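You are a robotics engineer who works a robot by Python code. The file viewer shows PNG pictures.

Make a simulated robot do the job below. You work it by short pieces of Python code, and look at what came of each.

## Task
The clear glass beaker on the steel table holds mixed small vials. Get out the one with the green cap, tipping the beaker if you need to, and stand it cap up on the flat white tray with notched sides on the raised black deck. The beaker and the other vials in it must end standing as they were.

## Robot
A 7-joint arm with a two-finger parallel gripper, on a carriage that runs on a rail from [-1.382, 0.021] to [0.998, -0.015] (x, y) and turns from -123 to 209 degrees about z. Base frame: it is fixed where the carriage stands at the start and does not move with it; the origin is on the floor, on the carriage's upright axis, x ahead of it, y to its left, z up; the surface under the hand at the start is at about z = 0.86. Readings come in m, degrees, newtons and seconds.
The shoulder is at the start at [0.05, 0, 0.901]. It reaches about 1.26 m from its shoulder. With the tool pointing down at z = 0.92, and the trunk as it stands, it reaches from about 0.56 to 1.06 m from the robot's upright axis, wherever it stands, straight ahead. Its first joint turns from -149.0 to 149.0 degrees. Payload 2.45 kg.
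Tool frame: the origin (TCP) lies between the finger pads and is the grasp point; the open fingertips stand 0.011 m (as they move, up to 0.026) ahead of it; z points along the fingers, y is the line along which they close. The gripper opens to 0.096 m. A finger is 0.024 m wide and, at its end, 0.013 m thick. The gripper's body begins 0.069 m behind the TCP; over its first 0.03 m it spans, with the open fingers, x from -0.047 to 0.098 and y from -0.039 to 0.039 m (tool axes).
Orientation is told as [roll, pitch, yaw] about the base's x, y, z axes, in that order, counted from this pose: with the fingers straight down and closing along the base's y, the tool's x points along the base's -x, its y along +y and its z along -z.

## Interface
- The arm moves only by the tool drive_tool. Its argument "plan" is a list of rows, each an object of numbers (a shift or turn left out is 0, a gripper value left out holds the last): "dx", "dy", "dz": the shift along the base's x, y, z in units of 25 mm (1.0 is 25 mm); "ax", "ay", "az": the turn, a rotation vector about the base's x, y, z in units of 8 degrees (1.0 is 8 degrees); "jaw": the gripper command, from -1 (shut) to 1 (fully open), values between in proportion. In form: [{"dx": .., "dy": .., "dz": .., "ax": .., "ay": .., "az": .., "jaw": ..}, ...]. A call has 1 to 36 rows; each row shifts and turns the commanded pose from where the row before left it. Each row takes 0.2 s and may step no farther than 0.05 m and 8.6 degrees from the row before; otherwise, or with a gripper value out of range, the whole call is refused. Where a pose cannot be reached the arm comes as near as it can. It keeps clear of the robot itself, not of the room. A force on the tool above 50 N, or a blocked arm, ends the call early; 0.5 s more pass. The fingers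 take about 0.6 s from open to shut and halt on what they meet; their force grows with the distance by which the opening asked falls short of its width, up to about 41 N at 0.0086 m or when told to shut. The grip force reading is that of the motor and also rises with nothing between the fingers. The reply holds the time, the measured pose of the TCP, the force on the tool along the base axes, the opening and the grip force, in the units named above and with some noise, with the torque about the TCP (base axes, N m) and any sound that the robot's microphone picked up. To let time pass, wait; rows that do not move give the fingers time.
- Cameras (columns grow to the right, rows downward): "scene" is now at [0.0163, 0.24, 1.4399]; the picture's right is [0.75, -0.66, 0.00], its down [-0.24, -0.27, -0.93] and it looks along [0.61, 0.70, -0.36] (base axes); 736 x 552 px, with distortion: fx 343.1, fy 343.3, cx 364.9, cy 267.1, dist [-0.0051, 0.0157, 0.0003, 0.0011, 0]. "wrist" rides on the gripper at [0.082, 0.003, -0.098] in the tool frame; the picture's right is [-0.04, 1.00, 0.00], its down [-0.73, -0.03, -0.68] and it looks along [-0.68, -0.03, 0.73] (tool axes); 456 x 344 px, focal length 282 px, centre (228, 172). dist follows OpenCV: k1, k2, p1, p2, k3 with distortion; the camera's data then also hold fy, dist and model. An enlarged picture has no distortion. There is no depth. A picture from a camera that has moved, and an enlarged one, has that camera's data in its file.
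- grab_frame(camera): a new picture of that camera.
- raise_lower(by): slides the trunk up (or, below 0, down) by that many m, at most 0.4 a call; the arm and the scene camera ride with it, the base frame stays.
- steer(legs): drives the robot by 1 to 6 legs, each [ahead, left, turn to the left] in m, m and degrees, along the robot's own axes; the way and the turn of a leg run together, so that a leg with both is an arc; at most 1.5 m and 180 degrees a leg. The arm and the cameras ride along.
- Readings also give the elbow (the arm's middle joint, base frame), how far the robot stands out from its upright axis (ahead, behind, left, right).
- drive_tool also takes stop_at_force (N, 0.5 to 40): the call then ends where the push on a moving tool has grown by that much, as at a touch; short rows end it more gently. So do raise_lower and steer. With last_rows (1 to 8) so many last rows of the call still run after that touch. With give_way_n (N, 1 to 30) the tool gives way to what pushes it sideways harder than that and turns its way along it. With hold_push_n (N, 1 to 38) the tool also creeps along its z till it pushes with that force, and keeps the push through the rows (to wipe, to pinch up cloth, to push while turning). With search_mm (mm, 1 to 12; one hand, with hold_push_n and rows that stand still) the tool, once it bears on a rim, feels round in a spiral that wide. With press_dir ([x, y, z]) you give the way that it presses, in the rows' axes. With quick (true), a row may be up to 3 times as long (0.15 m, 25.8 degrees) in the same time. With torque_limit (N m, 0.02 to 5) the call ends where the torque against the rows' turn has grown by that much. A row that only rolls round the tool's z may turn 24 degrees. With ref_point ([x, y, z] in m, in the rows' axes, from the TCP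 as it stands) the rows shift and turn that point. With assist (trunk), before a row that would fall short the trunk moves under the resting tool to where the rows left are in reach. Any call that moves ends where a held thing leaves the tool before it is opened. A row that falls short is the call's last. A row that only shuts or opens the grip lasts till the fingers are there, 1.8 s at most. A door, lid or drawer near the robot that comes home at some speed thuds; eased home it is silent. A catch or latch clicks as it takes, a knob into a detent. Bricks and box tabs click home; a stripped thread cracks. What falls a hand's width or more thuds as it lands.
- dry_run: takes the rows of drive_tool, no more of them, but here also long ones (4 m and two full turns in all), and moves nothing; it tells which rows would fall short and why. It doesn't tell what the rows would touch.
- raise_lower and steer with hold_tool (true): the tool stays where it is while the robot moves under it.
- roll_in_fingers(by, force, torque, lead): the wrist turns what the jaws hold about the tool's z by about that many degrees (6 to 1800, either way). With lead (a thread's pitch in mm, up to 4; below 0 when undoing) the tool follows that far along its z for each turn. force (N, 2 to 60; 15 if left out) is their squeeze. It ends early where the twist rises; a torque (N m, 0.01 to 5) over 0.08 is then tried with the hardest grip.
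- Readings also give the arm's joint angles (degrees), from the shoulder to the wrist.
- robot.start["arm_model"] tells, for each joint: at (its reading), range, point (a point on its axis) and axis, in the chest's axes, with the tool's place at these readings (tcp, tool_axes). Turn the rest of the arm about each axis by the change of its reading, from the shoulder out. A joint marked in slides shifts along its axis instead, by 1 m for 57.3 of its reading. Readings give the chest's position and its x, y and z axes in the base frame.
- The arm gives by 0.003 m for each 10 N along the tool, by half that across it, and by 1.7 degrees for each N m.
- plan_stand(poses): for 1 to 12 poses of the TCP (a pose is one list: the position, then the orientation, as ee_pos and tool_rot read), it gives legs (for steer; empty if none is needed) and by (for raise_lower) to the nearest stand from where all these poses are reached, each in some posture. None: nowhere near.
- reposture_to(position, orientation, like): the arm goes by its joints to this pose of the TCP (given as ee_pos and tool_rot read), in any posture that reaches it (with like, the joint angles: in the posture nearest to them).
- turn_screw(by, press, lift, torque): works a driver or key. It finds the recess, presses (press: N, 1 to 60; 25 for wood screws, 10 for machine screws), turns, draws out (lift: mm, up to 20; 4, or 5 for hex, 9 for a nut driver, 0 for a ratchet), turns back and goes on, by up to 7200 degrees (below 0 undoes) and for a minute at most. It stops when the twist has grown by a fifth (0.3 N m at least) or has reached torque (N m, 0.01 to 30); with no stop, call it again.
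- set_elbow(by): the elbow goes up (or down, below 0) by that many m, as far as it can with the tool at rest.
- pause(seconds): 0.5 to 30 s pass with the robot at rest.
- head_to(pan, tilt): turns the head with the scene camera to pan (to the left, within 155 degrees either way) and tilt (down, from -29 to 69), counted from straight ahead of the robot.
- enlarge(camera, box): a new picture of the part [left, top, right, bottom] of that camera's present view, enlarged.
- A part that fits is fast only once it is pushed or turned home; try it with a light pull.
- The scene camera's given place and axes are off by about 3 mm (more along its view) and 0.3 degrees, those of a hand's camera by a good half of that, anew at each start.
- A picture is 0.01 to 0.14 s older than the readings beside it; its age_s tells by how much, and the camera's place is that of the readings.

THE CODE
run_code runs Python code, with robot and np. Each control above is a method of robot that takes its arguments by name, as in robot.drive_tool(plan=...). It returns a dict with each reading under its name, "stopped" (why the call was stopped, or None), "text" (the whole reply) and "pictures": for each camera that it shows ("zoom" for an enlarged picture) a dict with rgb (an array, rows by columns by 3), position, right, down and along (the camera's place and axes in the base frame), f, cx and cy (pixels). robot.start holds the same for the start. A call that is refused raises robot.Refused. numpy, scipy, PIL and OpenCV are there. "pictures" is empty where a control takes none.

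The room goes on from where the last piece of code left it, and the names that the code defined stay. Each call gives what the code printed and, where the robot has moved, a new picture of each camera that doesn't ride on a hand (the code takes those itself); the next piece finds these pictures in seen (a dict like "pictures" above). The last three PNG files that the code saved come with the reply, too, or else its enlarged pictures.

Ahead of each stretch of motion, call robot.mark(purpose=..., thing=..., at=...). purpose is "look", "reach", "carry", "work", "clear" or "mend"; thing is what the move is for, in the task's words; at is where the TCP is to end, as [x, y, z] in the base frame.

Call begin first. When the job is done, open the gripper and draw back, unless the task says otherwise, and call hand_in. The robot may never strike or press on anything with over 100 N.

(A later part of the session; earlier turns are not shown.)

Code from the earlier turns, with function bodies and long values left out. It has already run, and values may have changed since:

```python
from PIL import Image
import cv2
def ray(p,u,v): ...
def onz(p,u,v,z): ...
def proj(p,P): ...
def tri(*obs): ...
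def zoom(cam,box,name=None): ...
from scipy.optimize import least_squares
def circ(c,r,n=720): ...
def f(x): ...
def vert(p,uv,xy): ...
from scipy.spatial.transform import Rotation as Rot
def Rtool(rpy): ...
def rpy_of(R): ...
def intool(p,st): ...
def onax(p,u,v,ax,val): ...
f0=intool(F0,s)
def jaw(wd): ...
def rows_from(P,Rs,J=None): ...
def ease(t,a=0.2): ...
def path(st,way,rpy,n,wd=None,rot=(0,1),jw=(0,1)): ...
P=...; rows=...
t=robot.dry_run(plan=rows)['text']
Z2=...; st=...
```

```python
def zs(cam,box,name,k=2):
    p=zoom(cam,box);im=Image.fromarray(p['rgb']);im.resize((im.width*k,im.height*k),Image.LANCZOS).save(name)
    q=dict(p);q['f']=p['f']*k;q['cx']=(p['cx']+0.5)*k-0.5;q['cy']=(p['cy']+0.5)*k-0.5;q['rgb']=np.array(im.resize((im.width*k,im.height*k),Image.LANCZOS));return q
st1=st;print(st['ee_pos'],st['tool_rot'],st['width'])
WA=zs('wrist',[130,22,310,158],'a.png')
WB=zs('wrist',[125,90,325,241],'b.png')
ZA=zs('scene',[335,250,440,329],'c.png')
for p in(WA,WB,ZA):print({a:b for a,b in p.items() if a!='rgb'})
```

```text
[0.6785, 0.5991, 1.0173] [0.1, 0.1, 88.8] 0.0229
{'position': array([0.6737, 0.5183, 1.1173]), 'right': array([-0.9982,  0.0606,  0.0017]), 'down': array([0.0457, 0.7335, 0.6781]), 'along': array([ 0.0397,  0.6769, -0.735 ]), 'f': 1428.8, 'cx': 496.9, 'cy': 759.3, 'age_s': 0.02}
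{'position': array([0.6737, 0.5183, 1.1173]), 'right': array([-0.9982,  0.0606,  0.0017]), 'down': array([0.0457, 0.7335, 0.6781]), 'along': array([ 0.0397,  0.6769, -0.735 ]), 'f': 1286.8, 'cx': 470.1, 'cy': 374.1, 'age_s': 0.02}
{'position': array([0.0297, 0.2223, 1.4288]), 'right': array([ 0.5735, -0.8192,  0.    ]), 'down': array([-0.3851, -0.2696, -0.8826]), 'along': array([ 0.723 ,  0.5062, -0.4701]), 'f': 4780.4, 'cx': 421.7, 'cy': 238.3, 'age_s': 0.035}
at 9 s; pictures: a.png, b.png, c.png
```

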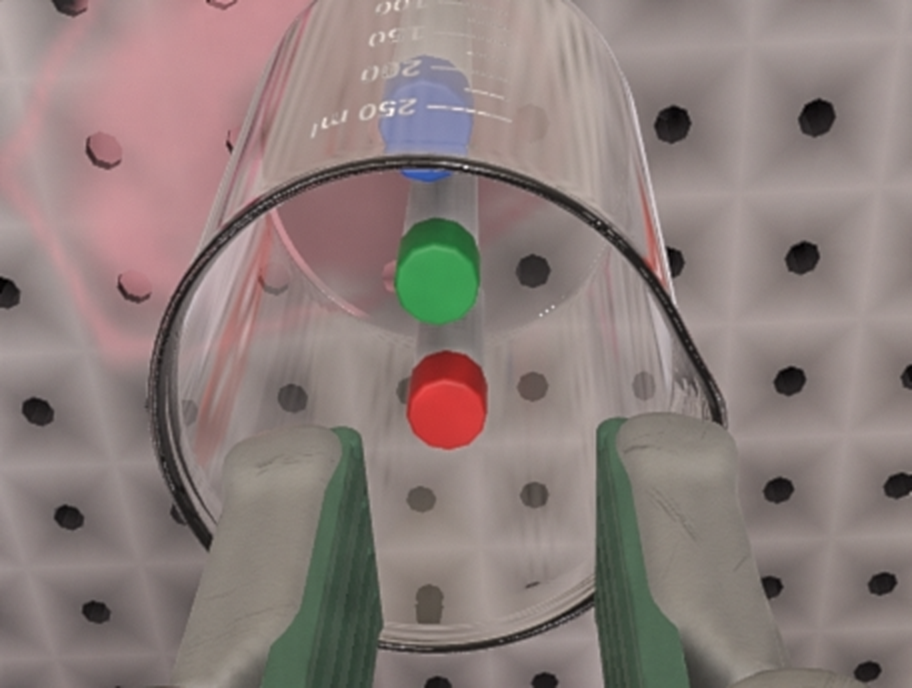

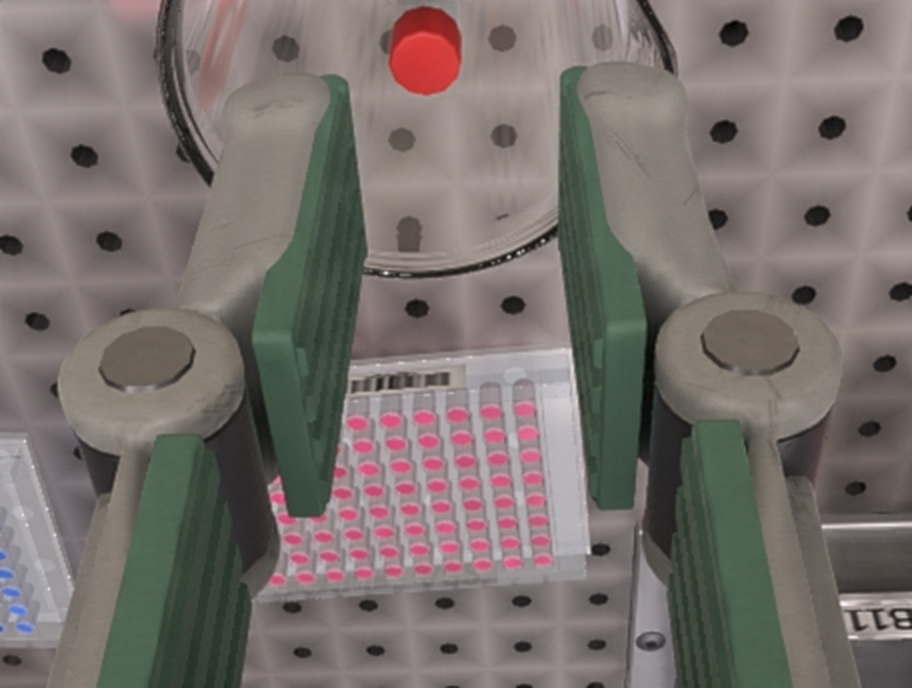

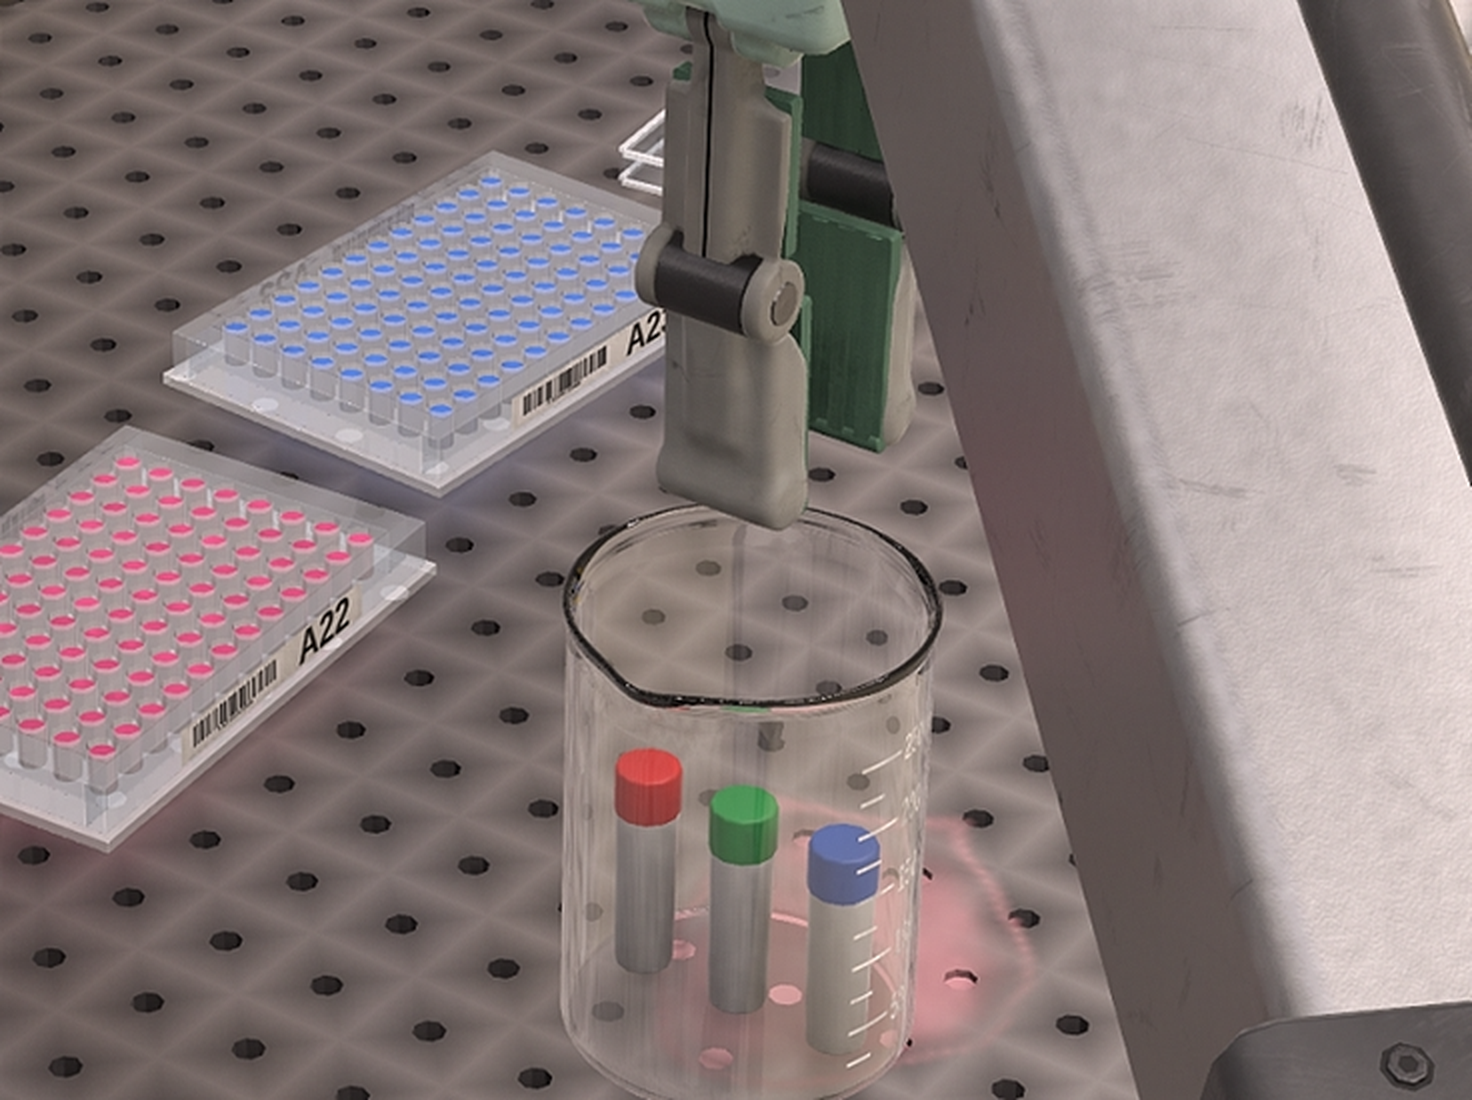

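```python
wa=intool(WA,st1);wb=intool(WB,st1);print(wa['position'],wa['right'],wa['along'], f0['right'],f0['along'])
print('green',tri((WA,437,285),(ZA,744,803)))
print('red',tri((WA,447,414),(ZA,649,766)))
print('blue',tri((WA,426,137),(ZA,844,843)))
print('knuckle pin R',tri((WB,749,340),(ZA,785,300)))
print('pad tip L near',tri((WB,343,76),(ZA,880,450)))
print('hole', onz(WA,817,117,0.86),onz(WA,672,123,0.86),onz(WA,802,257,0.86),onz(WA,790,381,0.86),onz(WA,37,411,0.86), onz(WA,868,670,0.86))
rimW=[(155,400),(170,320),(215,245),(280,193),(350,168),(420,161),(500,175),(580,210),(640,265),(185,505),(165,460),(400,646),(450,648),(520,636),(580,608)]
rimZ=[(567,600),(585,557),(630,524),(850,521),(905,553),(938,605),(915,660),(860,693),(800,703),(585,645)]
def f(x):
    return [np.hypot(*(onz(WA,u,v,x[2])[:2]-x[:2]))-x[3] for u,v in rimW]+[np.hypot(*(onz(ZA,u,v,x[2])[:2]-x[:2]))-x[3] for u,v in rimZ]
o=least_squares(f,[0.68,0.6,0.95,0.035]);print(o.x,o.fun)
for zz in(0.95,0.955):
  for p,pts in((WA,rimW),(ZA,rimZ)):
    o=least_squares(lambda x:[np.hypot(*(onz(p,u,v,zz)[:2]-x[:2]))-x[2] for u,v in pts],[0.68,0.6,0.035]);print(zz,o.x,np.abs(o.fun).max())
for zz in(0.903,0.907,0.91):
    print(zz,onz(WA,437,285,zz),onz(WA,447,414,zz),onz(WA,426,137,zz),np.linalg.norm(onz(WA,396,280,zz)-onz(WA,480,277,zz)))
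for X in(0.012,0.014):
    print(X,[ (n,onax(wb,*uv,0,X)) for n,uv in dict(pinL=(146,356),pinR=(749,340),outL=(59,385),outR=(842,360),padL=(293,333),padR=(609,322),tipL=(345,78),tipR=(563,70),toL=(224,105),toR=(686,92)).items()])
```

```text
[ 0.0811  0.0033 -0.0999] [-0.0397  0.9993 -0.    ] [-0.6789 -0.0268  0.7338] [-0.0426  0.9991  0.0014] [-0.6782 -0.0299  0.7343]
green (array([0.6893, 0.6119, 0.9005]), [0.0035, 0.0035])
red (array([0.6895, 0.6338, 0.901 ]), [0.0038, 0.0038])
blue (array([0.6892, 0.5896, 0.8999]), [0.0034, 0.0034])
knuckle pin R (array([0.655 , 0.5865, 1.0357]), [0.0034, 0.0034])
pad tip L near (array([0.6928, 0.5879, 0.9863]), [0.0035, 0.0035])
hole [0.6231 0.6076 0.86  ] [0.6481 0.6071 0.86  ] [0.6236 0.6325 0.86  ] [0.6238 0.6577 0.86  ] [0.7736 0.655  0.86  ] [0.6    0.7325 0.86  ]
[0.6898 0.6133 0.9452 0.0357] [-0.0007 -0.0018 -0.0023 -0.0024 -0.0025 -0.0024 -0.0022 -0.0013 -0.0006
  0.0005 -0.      0.0039  0.0043  0.0044  0.0039 -0.0047 -0.0056 -0.0046
  0.0005  0.0017  0.0034  0.0042  0.0044  0.0027 -0.0027]
0.95 [0.6884 0.6139 0.0354] 0.00029940449415345044
0.95 [0.6834 0.6047 0.0348] 0.0005958961865395809
0.955 [0.688  0.611  0.0344] 0.00029045636685134935
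0.955 [0.6766 0.6007 0.0345] 0.0005896759978189642
0.903 [0.6885 0.6145 0.903 ] [0.6888 0.6369 0.903 ] [0.6881 0.592  0.903 ] 0.013101148071011417
0.907 [0.6882 0.6127 0.907 ] [0.6886 0.6347 0.907 ] [0.6878 0.5906 0.907 ] 0.012856609609583309
0.91 [0.688  0.6113 0.91  ] [0.6883 0.633  0.91  ] [0.6876 0.5896 0.91  ] 0.012673205763512255
0.012 [('pinL', array([ 0.012 , -0.0259, -0.0219])), ('pinR', array([ 0.012 ,  0.023 , -0.0221])), ('outL', array([ 0.012 , -0.0323, -0.0251])), ('outR', array([ 0.012 ,  0.0298, -0.0248])), ('padL', array([ 0.012 , -0.0141, -0.0196])), ('padR', array([ 0.012 ,  0.012 , -0.0194])), ('tipL', array([ 0.012 , -0.0127,  0.0216])), ('tipR', array([0.012 , 0.0104, 0.0216])), ('toL', array([ 0.012 , -0.025 ,  0.0169])), ('toR', array([0.012 , 0.0227, 0.0163]))]
0.014 [('pinL', array([ 0.014 , -0.025 , -0.0242])), ('pinR', array([ 0.014 ,  0.0224, -0.0244])), ('outL', array([ 0.014 , -0.0313, -0.0272])), ('outR', array([ 0.014 ,  0.0291, -0.027 ])), ('padL', array([ 0.014 , -0.0136, -0.0219])), ('padR', array([ 0.014 ,  0.0117, -0.0217])), ('tipL', array([ 0.014 , -0.0122,  0.018 ])), ('tipR', array([0.014 , 0.0102, 0.0181])), ('toL', array([ 0.014 , -0.0241,  0.0135])), ('toR', array([0.014 , 0.0221, 0.0129]))]
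at 9 s; pictures: none, as the robot has not moved
```

```python
from scipy import ndimage as ndi
def blobs(p,sig,amin,amax,th=0.5):
    g=p['rgb'].astype(float).mean(2);bg=cv2.medianBlur(g.astype(np.uint8),sig).astype(float)
    m=(g<th*bg)&(bg>60);lab,n=ndi.label(m);out=[]
    for i,sl in enumerate(ndi.find_objects(lab)):
        mm=lab[sl]==i+1;a=mm.sum();h,w_=mm.shape
        if amin<=a<=amax and a>0.55*h*w_ and max(h,w_)<2.8*min(h,w_) and sl[0].start>0 and sl[1].start>0 and sl[0].stop<g.shape[0] and sl[1].stop<g.shape[1]:
            yy,xx=np.nonzero(mm);out.append((xx.mean()+sl[1].start,yy.mean()+sl[0].start))
    return np.array(out)
G=dict(o=np.array([0.6231,0.6076]),a=-0.018,z=0.86)
def gridpt(ij,G):
    c,s_=np.cos(G['a']),np.sin(G['a']);return np.c_[G['o']+0.025*ij@np.array([[c,s_],[-s_,c]]),np.full(len(ij),G['z'])]
def gidx(X,G):
    c,s_=np.cos(G['a']),np.sin(G['a']);return (X[:,:2]-G['o'])@np.array([[c,s_],[-s_,c]]).T/0.025
def adj(p,x):
    q=dict(p);R=Rot.from_rotvec(x[3:6]).as_matrix();q['position']=np.array(p['position'])+x[:3]
    for k in('right','down','along'):q[k]=R@np.array(p[k])
    return q
def register(views,x0=np.zeros(6),off=(0,0),tol=0.25,sp=0.004,sr=0.006):
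    x=x0.copy()
    for it in range(3):
        D=[]
        for p,b in views:
            q=adj(p,x);X=np.array([onz(q,u,v,G['z']) for u,v in b])
            if it==0:X[:,:2]+=off
            ij=gidx(X,G);ok=np.abs(ij-ij.round()).max(1)<(tol if it==0 else 0.08)
            D.append((p,b[ok],gridpt(ij[ok].round(),G)))
        def f(x): return np.concatenate([((proj(adj(p,x),X)-b)/p['f']/0.0005).ravel() for p,b,X in D]+[x[:3]/sp,x[3:]/sr])
        o=least_squares(f,x,loss='soft_l1',x_scale=1e-3);x=o.x
    print('n',[len(d[1]) for d in D],[len(b) for p,b in views],'rms mrad',np.sqrt(np.mean(o.fun[:-6]**2))*0.5,'dpos',x[:3],'drot deg',np.degrees(x[3:]))
    return x
W1b=zs('wrist',[0,0,228,172],'t1.png');W1c=zs('wrist',[228,0,456,172],'t2.png')
xw=register([(W1b,blobs(W1b,81,80,1500)),(W1c,blobs(W1c,81,80,1500))])
xs=register([(ZA,blobs(ZA,71,100,900)),(Z2,blobs(Z2,31,15,200))],off=(0.008,0.011),tol=0.3)
S2b=zs('scene',[120,330,400,540],'t3.png',1)
xs=register([(ZA,blobs(ZA,71,100,900)),(Z2,blobs(Z2,31,15,200)),(S2b,blobs(S2b,31,15,200))],x0=xs)
WAr,WBr,ZAr=adj(WA,xw),adj(WB,xw),adj(ZA,xs)
print('green',tri((WAr,437,285),(ZAr,744,803)))
print('red',tri((WAr,447,414),(ZAr,649,766)))
print('blue',tri((WAr,426,137),(ZAr,844,843)))
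print('knuckle pin R',tri((WBr,749,340),(ZAr,785,300)))
print('pad tip L near',tri((WBr,343,76),(ZAr,880,450)))
print('pad base L near',tri((WBr,293,336),(ZAr,893,238)))
def f(x):
    return [np.hypot(*(onz(WAr,u,v,x[2])[:2]-x[:2]))-x[3] for u,v in rimW]+[np.hypot(*(onz(ZAr,u,v,x[2])[:2]-x[:2]))-x[3] for u,v in rimZ]
o=least_squares(f,[0.68,0.6,0.95,0.035]);print(o.x,o.fun)
import os
for n in('t1.png','t2.png','t3.png'):os.remove(n)
```

```text
n [43, 59] [43, 59] rms mrad 0.49795366539853897 dpos [-0.0007 -0.0002  0.0007] drot deg [-0.0311 -0.1017 -0.1172]
n [78, 134] [80, 135] rms mrad 0.2337881038275549 dpos [0.0046 0.0071 0.001 ] drot deg [ 0.1008 -0.1499 -0.049 ]
n [78, 134, 335] [80, 135, 335] rms mrad 0.20746116236499548 dpos [ 0.0051  0.0075 -0.0004] drot deg [ 0.1257 -0.1844 -0.0581]
green (array([0.688 , 0.6115, 0.9092]), [0.0002, 0.0002])
red (array([0.6884, 0.6333, 0.9091]), [0.0003, 0.0003])
blue (array([0.6877, 0.5895, 0.9091]), [0.0003, 0.0003])
knuckle pin R (array([0.6549, 0.5876, 1.0401]), [0.0001, 0.0001])
pad tip L near (array([0.6912, 0.5879, 0.9933]), [0.0001, 0.0001])
pad base L near (array([0.6924, 0.5881, 1.0359]), [0.0002, 0.0002])
[0.6879 0.6114 0.9544 0.0347] [-0.0001 -0.0003 -0.0001  0.0001 -0.     -0.0001 -0.0003 -0.0002 -0.0003
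 -0.0003 -0.0002  0.0002  0.0003  0.0002 -0.0001 -0.0004 -0.0005  0.0003
  0.0007 -0.0001 -0.0001  0.0002  0.0009  0.0001  0.0001]
at 9 s; pictures: 046_zoom.png, 047_zoom.png, 048_zoom.png
```

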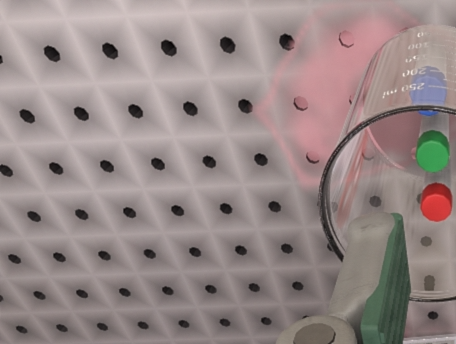

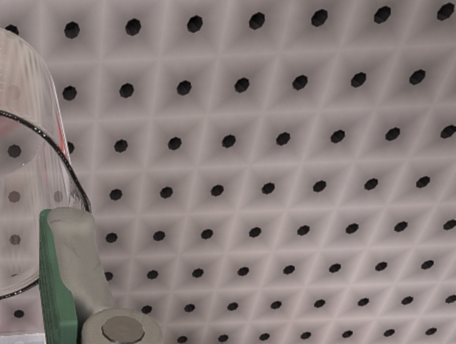

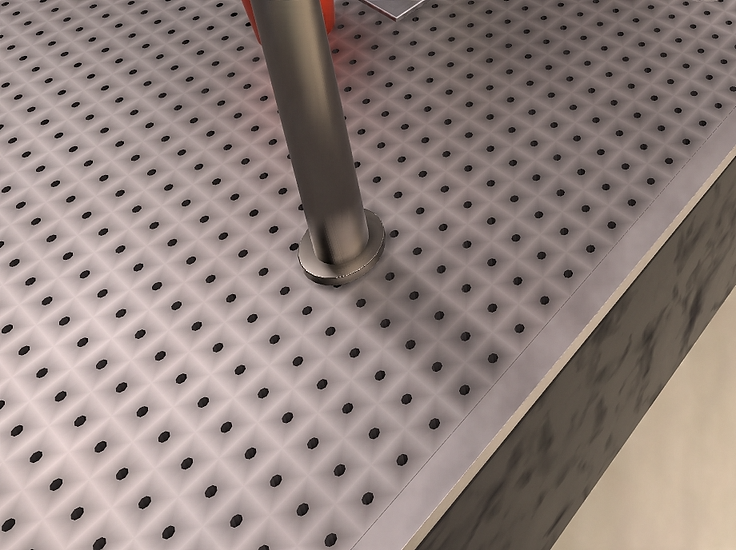

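```python
wbr=intool(WBr,st1);war=intool(WAr,st1);zar=intool(ZAr,st1)
Rt=Rtool(st1['tool_rot']);tl=lambda X:Rt.T@(np.array(X)-st1['ee_pos'])
print('pinR',tl([0.6549,0.5876,1.0401]),'tipL',tl([0.6912,0.5879,0.9933]),'baseL',tl([0.6924,0.5881,1.0359]))
for n,uv,X in [('pinL',(146,356),0.012),('pinR',(749,340),0.012),('outL',(59,385),0.0105),('outR',(842,360),0.0105),('padL',(293,333),0.0107),('padR',(609,322),0.0107),('tipL',(349,84),0.0107),('tipR',(560,76),0.0107)]: print(n,onax(wbr,*uv,0,X))
for n,uv,Y in [('farTipL',(367,250),-0.0122),('farTipR',(559,238),0.011),('farBaseL',(325,515),-0.0135),('farBaseR',(594,507),0.0123)]: print(n,onax(wbr,*uv,1,Y))
print('scene outer face of R finger: left edge',onax(zar,660,470,1,0.0225),'knuckle far',onax(zar,637,262,1,0.029))
print('green in tool',tl([0.688,0.6115,0.9092]))
print('cap bottom',vert(ZAr,(743,845),(0.688,0.6115)),'vial bottom',vert(ZAr,(738,997),(0.688,0.6115)))
```

```text
pinR [ 0.012   0.0234 -0.0227] tipL [ 0.0109 -0.013   0.024 ] baseL [ 0.0107 -0.0141 -0.0186]
pinL [ 0.012  -0.0256 -0.0223]
pinR [ 0.012   0.0234 -0.0226]
outL [ 0.0105 -0.0328 -0.0239]
outR [ 0.0105  0.0309 -0.0237]
padL [ 0.0107 -0.0141 -0.0185]
padR [ 0.0107  0.0126 -0.0183]
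tipL [ 0.0107 -0.0122  0.0223]
tipR [0.0107 0.0105 0.0224]
farTipL [-0.0104 -0.0122  0.0207]
farTipR [-0.0181  0.011   0.0321]
farBaseL [-0.0094 -0.0135 -0.0213]
farBaseR [-0.0178  0.0123 -0.0138]
scene outer face of R finger: left edge [-0.013   0.0225  0.0197] knuckle far [-0.0146  0.029  -0.0242]
green in tool [-0.0128 -0.0094  0.1081]
cap bottom [0.6881 0.6113 0.8994] vial bottom [0.6882 0.6112 0.8636]
at 9 s; pictures: none, as the robot has not moved
```

```python
rows,P=path(st,[(0.6855,0.609,0.995),(0.687,0.611,0.972),(0.687,0.611,0.943)],[0,0,89],10,wd=0.0172,rot=(0,0.4),jw=(0,0.01))
print(P)
robot.mark(purpose='reach',thing='vial with the green cap',at=[0.687,0.611,0.924])
st=robot.drive_tool(plan=rows);print(st['text'],st['stopped'])
st2=st
WA2=zs('wrist',[120,70,330,228],'a.png')
ZA2=zs('scene',[335,255,440,334],'b.png')
```

```text
[[0.6785 0.5991 1.0173]
 [0.6793 0.6002 1.0152]
 [0.6816 0.6035 1.009 ]
 [0.6843 0.6073 1.0005]
 [0.686  0.6097 0.9915]
 [0.6868 0.6108 0.9819]
 [0.687  0.611  0.9721]
 [0.687  0.611  0.9623]
 [0.687  0.611  0.9526]
 [0.687  0.611  0.9454]
 [0.687  0.611  0.943 ]]
clock: 11.6
ee_pos: [0.6891, 0.6106, 0.9449]
tool_rot: [0.1, 0.1, 88.8]
wrist_force: [0.0, -0.2, 0.1]
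ft_torque: [0.0, -0.02, -0.01]
width: 0.0167
grip_force: 0.1
joint angles: [-43.7, 106.4, 12.6, 13.9, 0.0, -106.6, -45.1]
elbow: [0.618, 0.545, 1.1329]
joints allow a turn about the tool's z of: [210.0, -120.0]
trunk travel left (down, up): [-0.406, 0.304]
robot x, y, heading: [0.0006, 0.0018, -0.2]
stands out: [1.209, 1.594, 0.663, 0.219]
chest position: [-0.0004, 0.0006, 0.9009]
chest axes: [[1.0, 0.0, 0.0], [0.0, 1.0, 0.0], [0.0, 0.0, 1.0]]
head pan, tilt: [35.0, 28.0] None
at 12 s; pictures: scene, a.png, b.png
```

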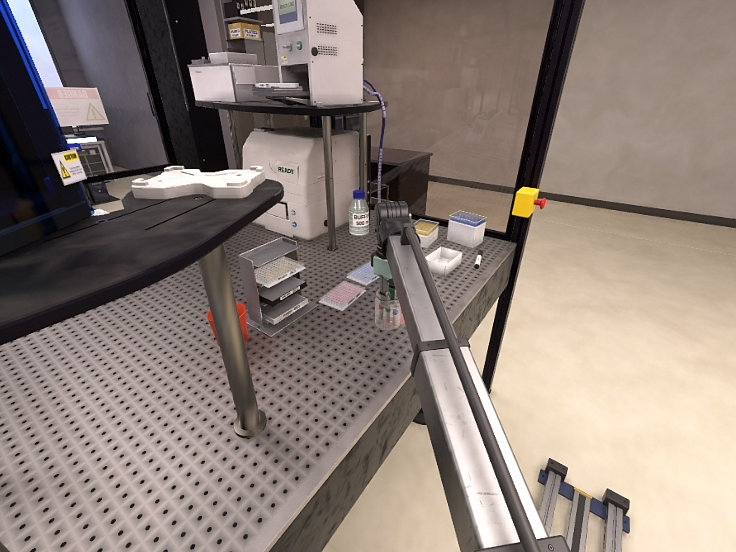

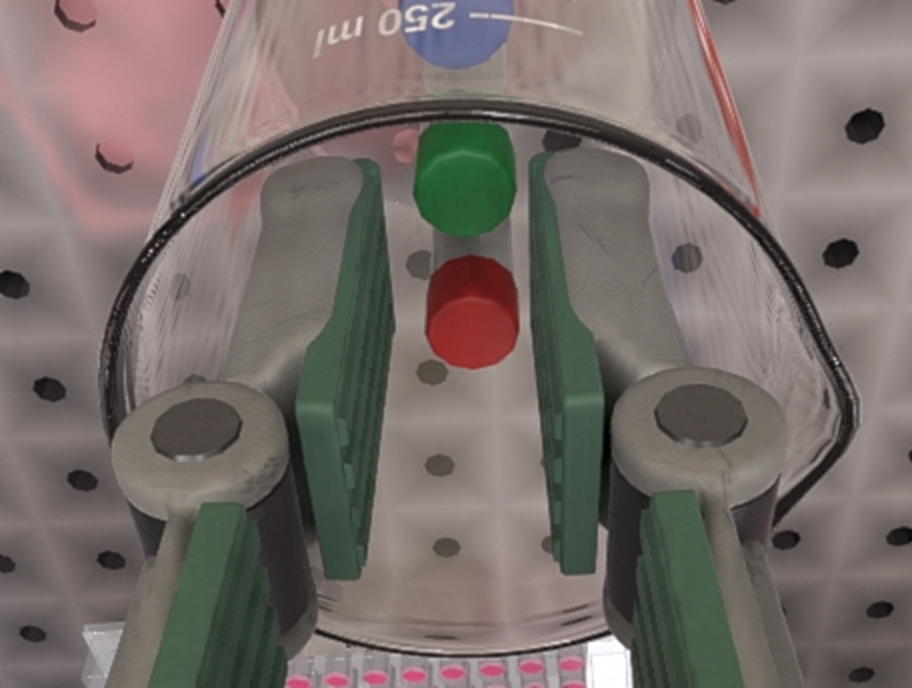

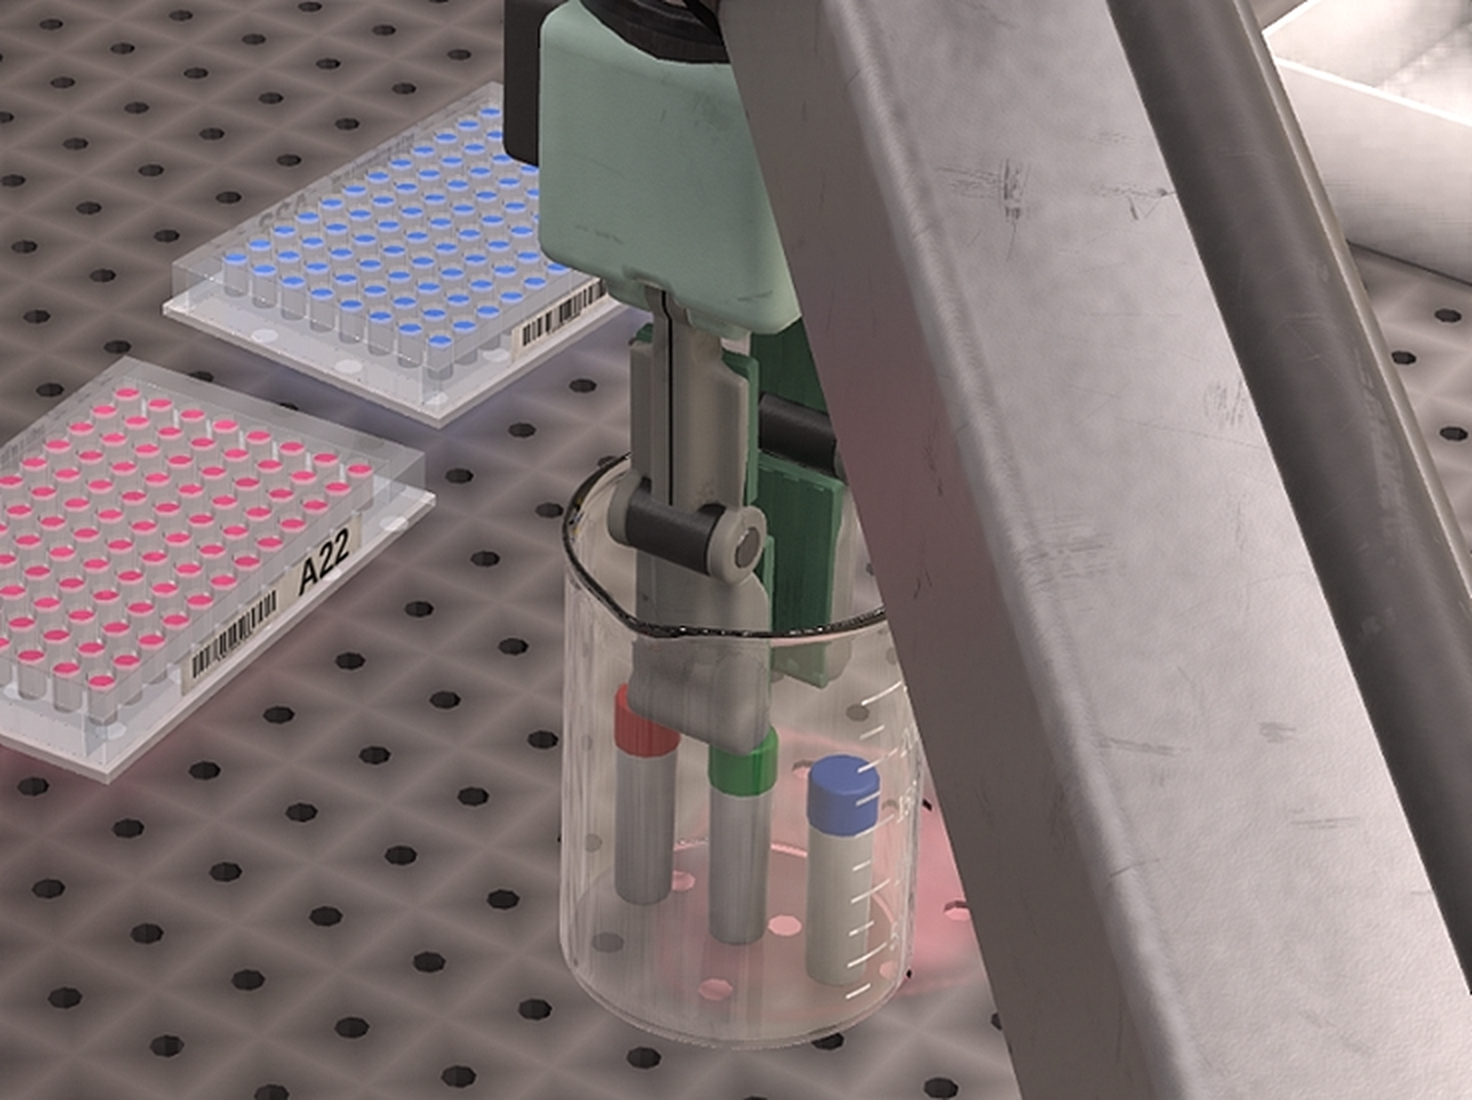

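```python
g=robot.grab_frame(camera='wrist');print(g['text'],list(g))
print(WA2['position'],g['pictures']['wrist']['position'])
def zq(cam,box,k=2):
    p=zs(cam,box,'/tmp/_t.png',k);return p
Wb=zq('wrist',[0,0,228,172]);Wc=zq('wrist',[228,0,456,172])
xw2=register([(Wb,blobs(Wb,101,80,2500)),(Wc,blobs(Wc,101,80,2500))])
A=adj(WA2,xw2);B=adj(ZA2,xs)
pR,e=tri((A,701,414),(B,747,548));print('pinR',pR,e)
pL=onz(A,196,427,pR[2]);print('pinL',pL,'mid',(pL+pR)/2)
print('green',onz(A,464,192,0.9092),'red',onz(A,472,333,0.9092))
print('tipL',tri((A,368,162),(B,824,686)),'baseL',tri((A,333,403),(B,838,483)))
print(A['position'],adj(WA,xw)['position'])
Image.fromarray(WA2['rgb']).save('a.png')
```

```text
taken ['stopped', 'text', 'taken', 'pictures']
[0.682  0.5305 1.0432] [0.682  0.5305 1.0432]
n [20, 22] [20, 22] rms mrad 0.3397829949969632 dpos [ 0.0004 -0.0002  0.0012] drot deg [ 0.0366 -0.0354 -0.0577]
pinR [0.6671 0.5999 0.9661] [0.0001, 0.0001]
pinL [0.7102 0.5988 0.9661] mid [0.6886 0.5994 0.9661]
green [0.6882 0.6114 0.9092] red [0.6885 0.6337 0.9092]
tipL (array([0.6985, 0.6006, 0.9188]), [0.0004, 0.0004]) baseL (array([0.6986, 0.5992, 0.9639]), [0.0003, 0.0003])
[0.6824 0.5303 1.0444] [0.673  0.5181 1.118 ]
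at 12 s; pictures: _t.png, a.png
```

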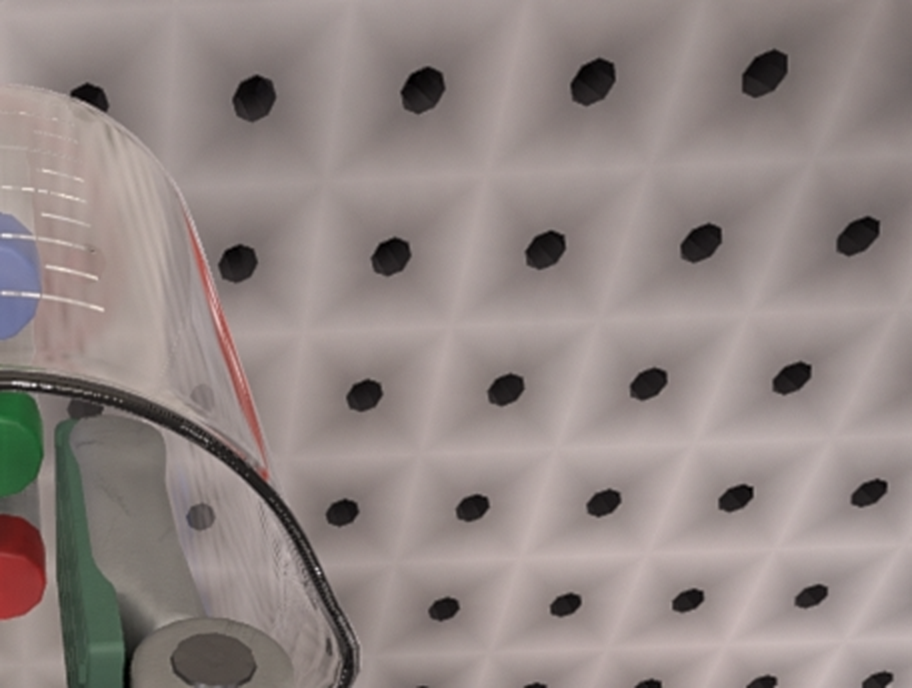

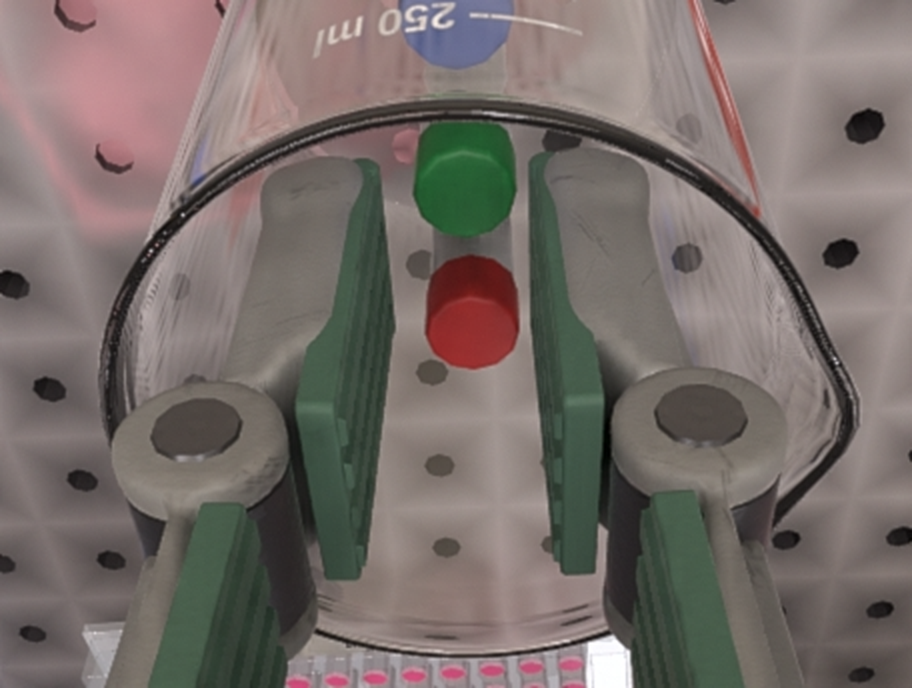

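```python
def R_(dx=0,dy=0,dz=0,**k): return dict(dx=dx/0.025,dy=dy/0.025,dz=dz/0.025,**k)
rows=[R_(-0.0007,-0.0001,-0.002),R_(-0.0003,0,-0.003)]+[R_(dz=-0.003)]*4+[R_(dz=-0.002),R_(dz=-0.001)]
robot.mark(purpose='reach',thing='vial with the green cap',at=[0.687,0.611,0.924])
st=robot.drive_tool(plan=rows,stop_at_force=3);print(st['text'],st['stopped'])
WA3=zs('wrist',[120,70,330,228],'a.png')
ZA3=zs('scene',[335,255,440,334],'b.png');print(WA3['position'])
```

```text
clock: 13.6
ee_pos: [0.6872, 0.6107, 0.9235]
tool_rot: [0.1, 0.1, 88.8]
wrist_force: [-0.1, 0.4, 0.1]
ft_torque: [0.01, 0.0, -0.02]
width: 0.0167
grip_force: 0.0
joint angles: [-43.8, 105.2, 12.4, 13.7, 0.0, -105.4, -45.0]
elbow: [0.6172, 0.5441, 1.117]
joints allow a turn about the tool's z of: [210.0, -120.0]
trunk travel left (down, up): [-0.406, 0.304]
robot x, y, heading: [0.0006, 0.0018, -0.2]
stands out: [1.209, 1.594, 0.664, 0.218]
chest position: [-0.0004, 0.0007, 0.9009]
chest axes: [[1.0, 0.0, 0.0], [0.0, 1.0, -0.0001], [0.0, 0.0001, 1.0]]
head pan, tilt: [35.0, 28.0] None
[0.6808 0.5307 1.0234]
at 14 s; pictures: scene, a.png, b.png
```

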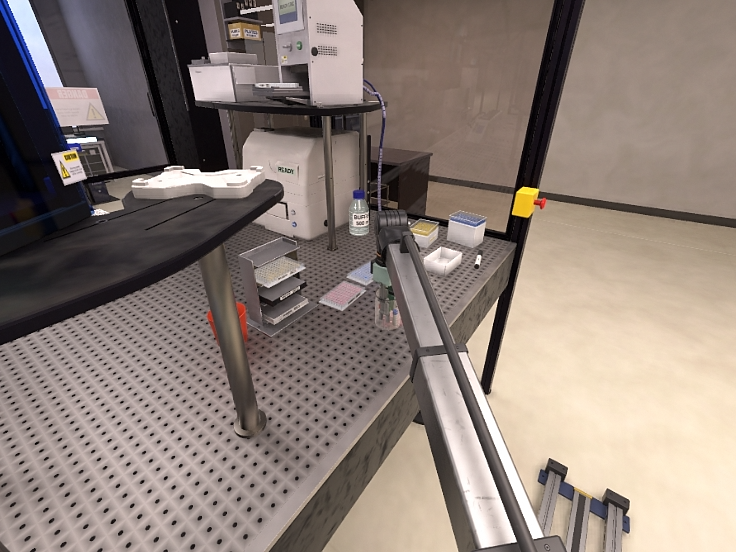

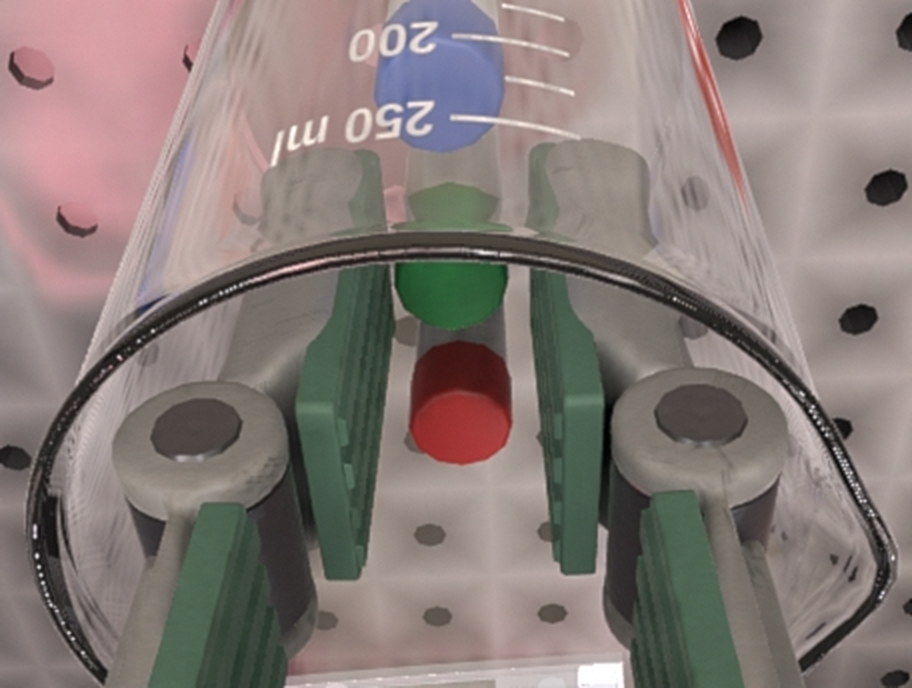

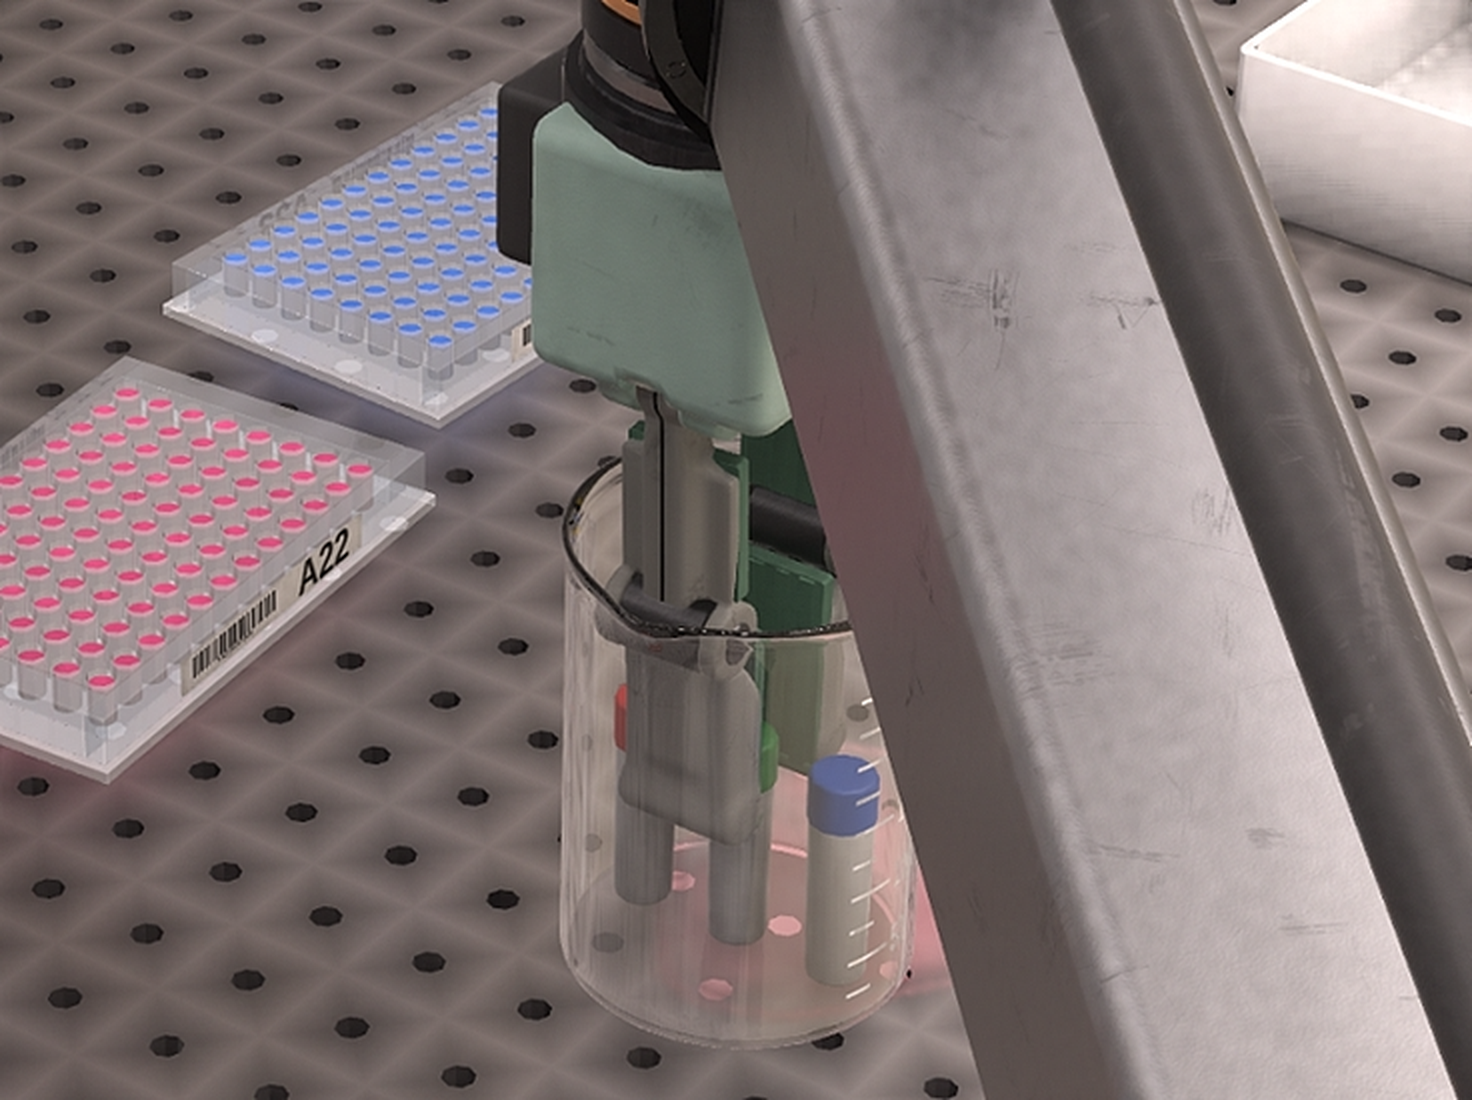

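```python
robot.mark(purpose='reach',thing='vial with the green cap',at=[0.687,0.611,0.9235])
st=robot.drive_tool(plan=[dict(jaw=jaw(0.009))]);print(st['text'],st['stopped'])
stg=st
WA4=zs('wrist',[120,70,330,228],'a.png')
ZA4=zs('scene',[335,255,440,334],'b.png');print(WA4['position'])
```

```text
clock: 14.5
ee_pos: [0.6862, 0.6109, 0.9244]
tool_rot: [-0.3, -0.1, 89.3]
wrist_force: [0.3, -1.0, 0.3]
mean force: [-0.1, 0.11, 0.12]
ft_torque: [0.03, -0.01, 0.02]
width: 0.013
grip_force: 14.1
joint angles: [-43.8, 105.2, 12.3, 13.6, -0.1, -105.0, -45.5]
elbow: [0.6178, 0.5424, 1.1176]
joints allow a turn about the tool's z of: [210.0, -120.0]
trunk travel left (down, up): [-0.406, 0.304]
robot x, y, heading: [0.0006, 0.0018, -0.2]
stands out: [1.209, 1.594, 0.662, 0.219]
chest position: [-0.0004, 0.0006, 0.9009]
chest axes: [[1.0, 0.0, 0.0], [0.0, 1.0, 0.0], [0.0, 0.0, 1.0]]
head pan, tilt: [35.0, 28.0] None
[0.6817 0.5291 1.024 ]
at 14 s; pictures: scene, a.png, b.png
```

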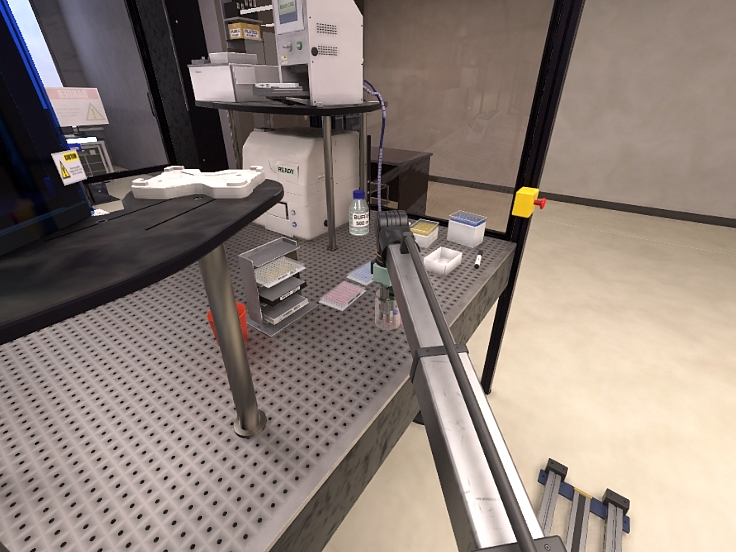

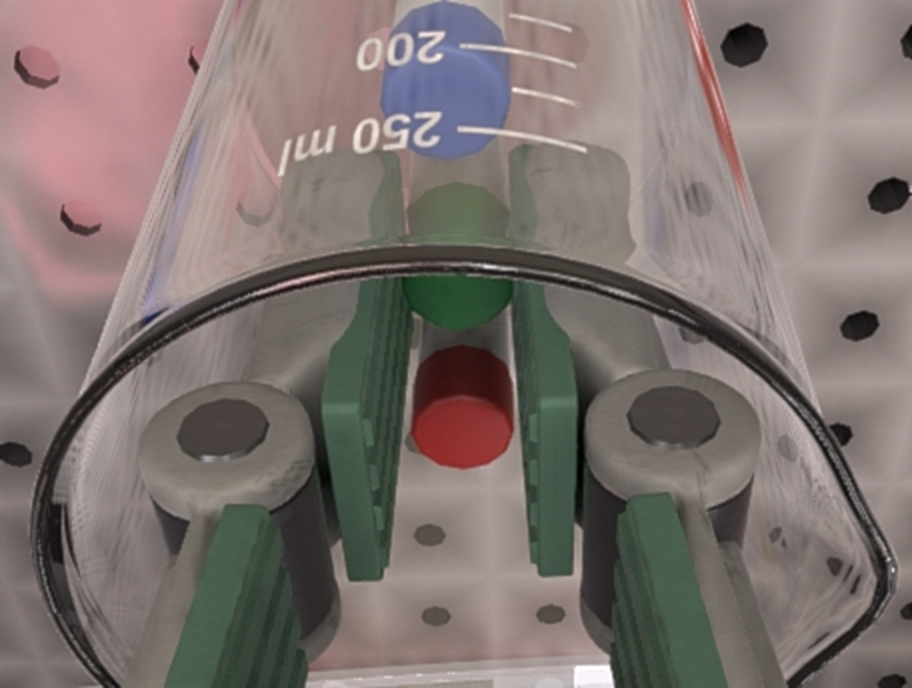

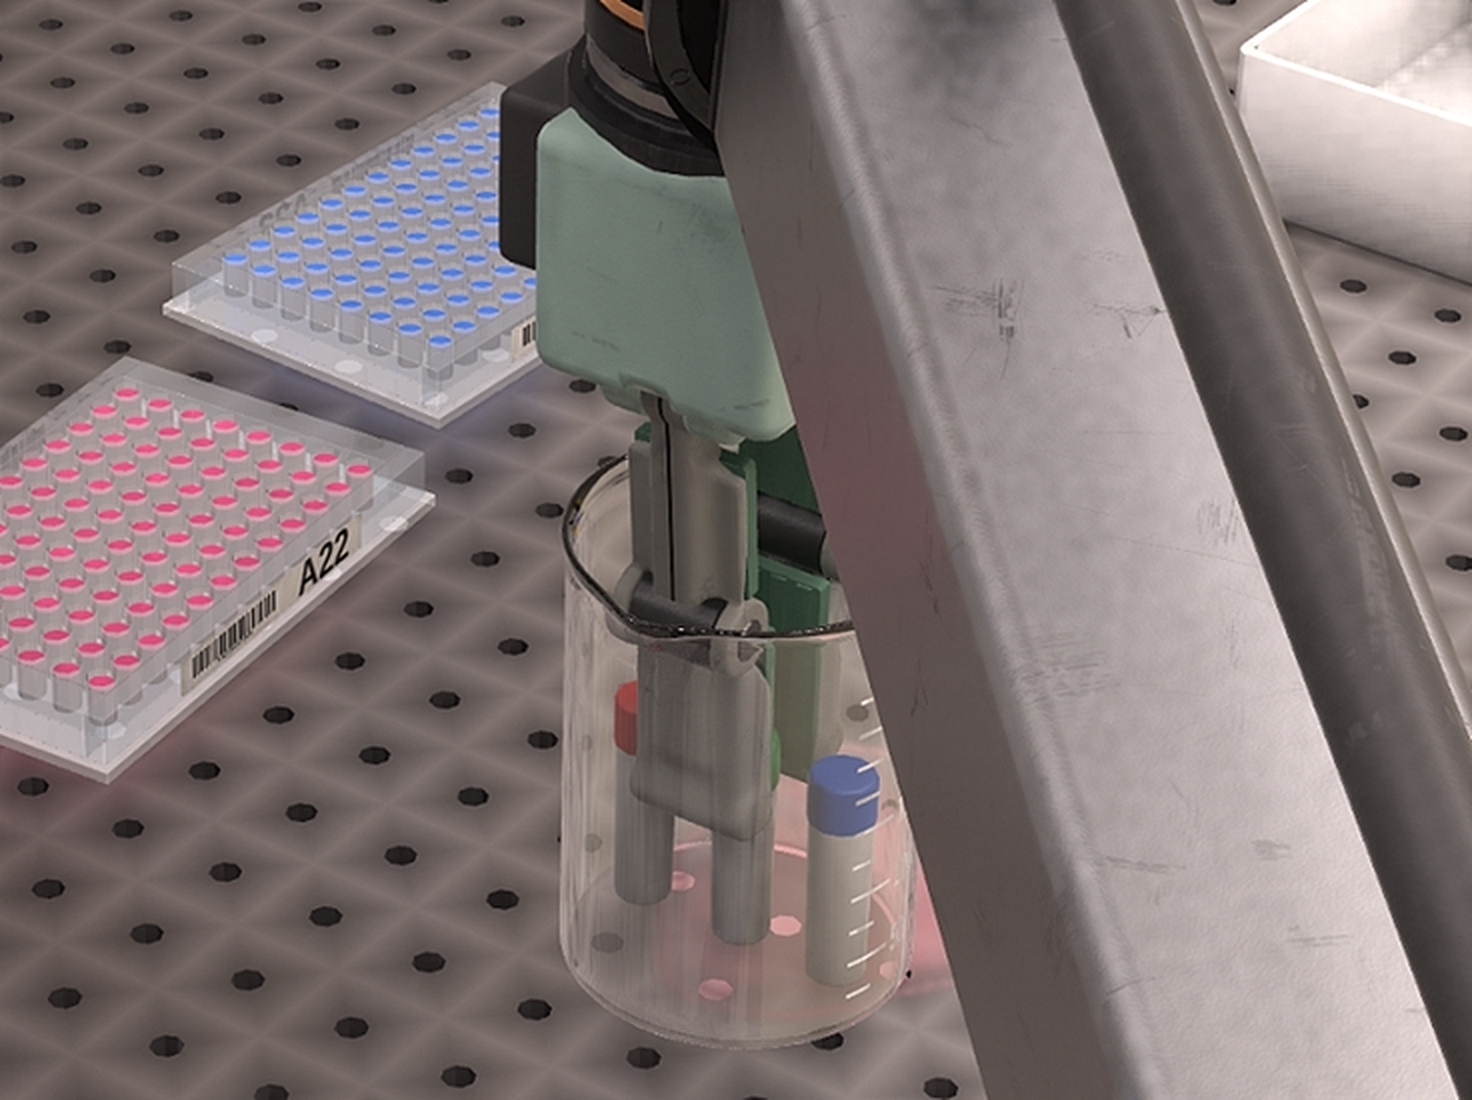

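```python
rows=[R_(dz=d) for d in(0.002,0.004,0.006,0.008,0.010,0.013,0.016,0.019,0.02,0.018,0.013,0.007)]
robot.mark(purpose='carry',thing='vial with the green cap',at=[0.687,0.611,1.06])
st=robot.drive_tool(plan=rows);print(st['text'],st['stopped'])
st5=st
WA5=zs('wrist',[120,10,330,168],'a.png')
ZA5=zs('scene',[330,240,450,330],'b.png');print(WA5['position'])
```

```text
clock: 17.3
ee_pos: [0.6854, 0.6106, 1.0594]
tool_rot: [-0.3, -0.1, 89.3]
wrist_force: [-0.9, 0.0, 0.0]
ft_torque: [0.01, 0.01, -0.03]
width: 0.013
grip_force: 13.5
joint angles: [-43.8, 113.1, 13.6, 14.9, -0.1, -112.8, -45.5]
elbow: [0.6197, 0.5442, 1.2389]
joints allow a turn about the tool's z of: [210.0, -120.0]
trunk travel left (down, up): [-0.406, 0.304]
robot x, y, heading: [0.0006, 0.0018, -0.2]
stands out: [1.209, 1.594, 0.662, 0.219]
chest position: [-0.0004, 0.0006, 0.9009]
chest axes: [[1.0, 0.0, 0.0], [0.0, 1.0, 0.0], [0.0, 0.0, 1.0]]
head pan, tilt: [35.0, 28.0] None
[0.6802 0.5295 1.1584]
at 17 s; pictures: scene, a.png, b.png
```

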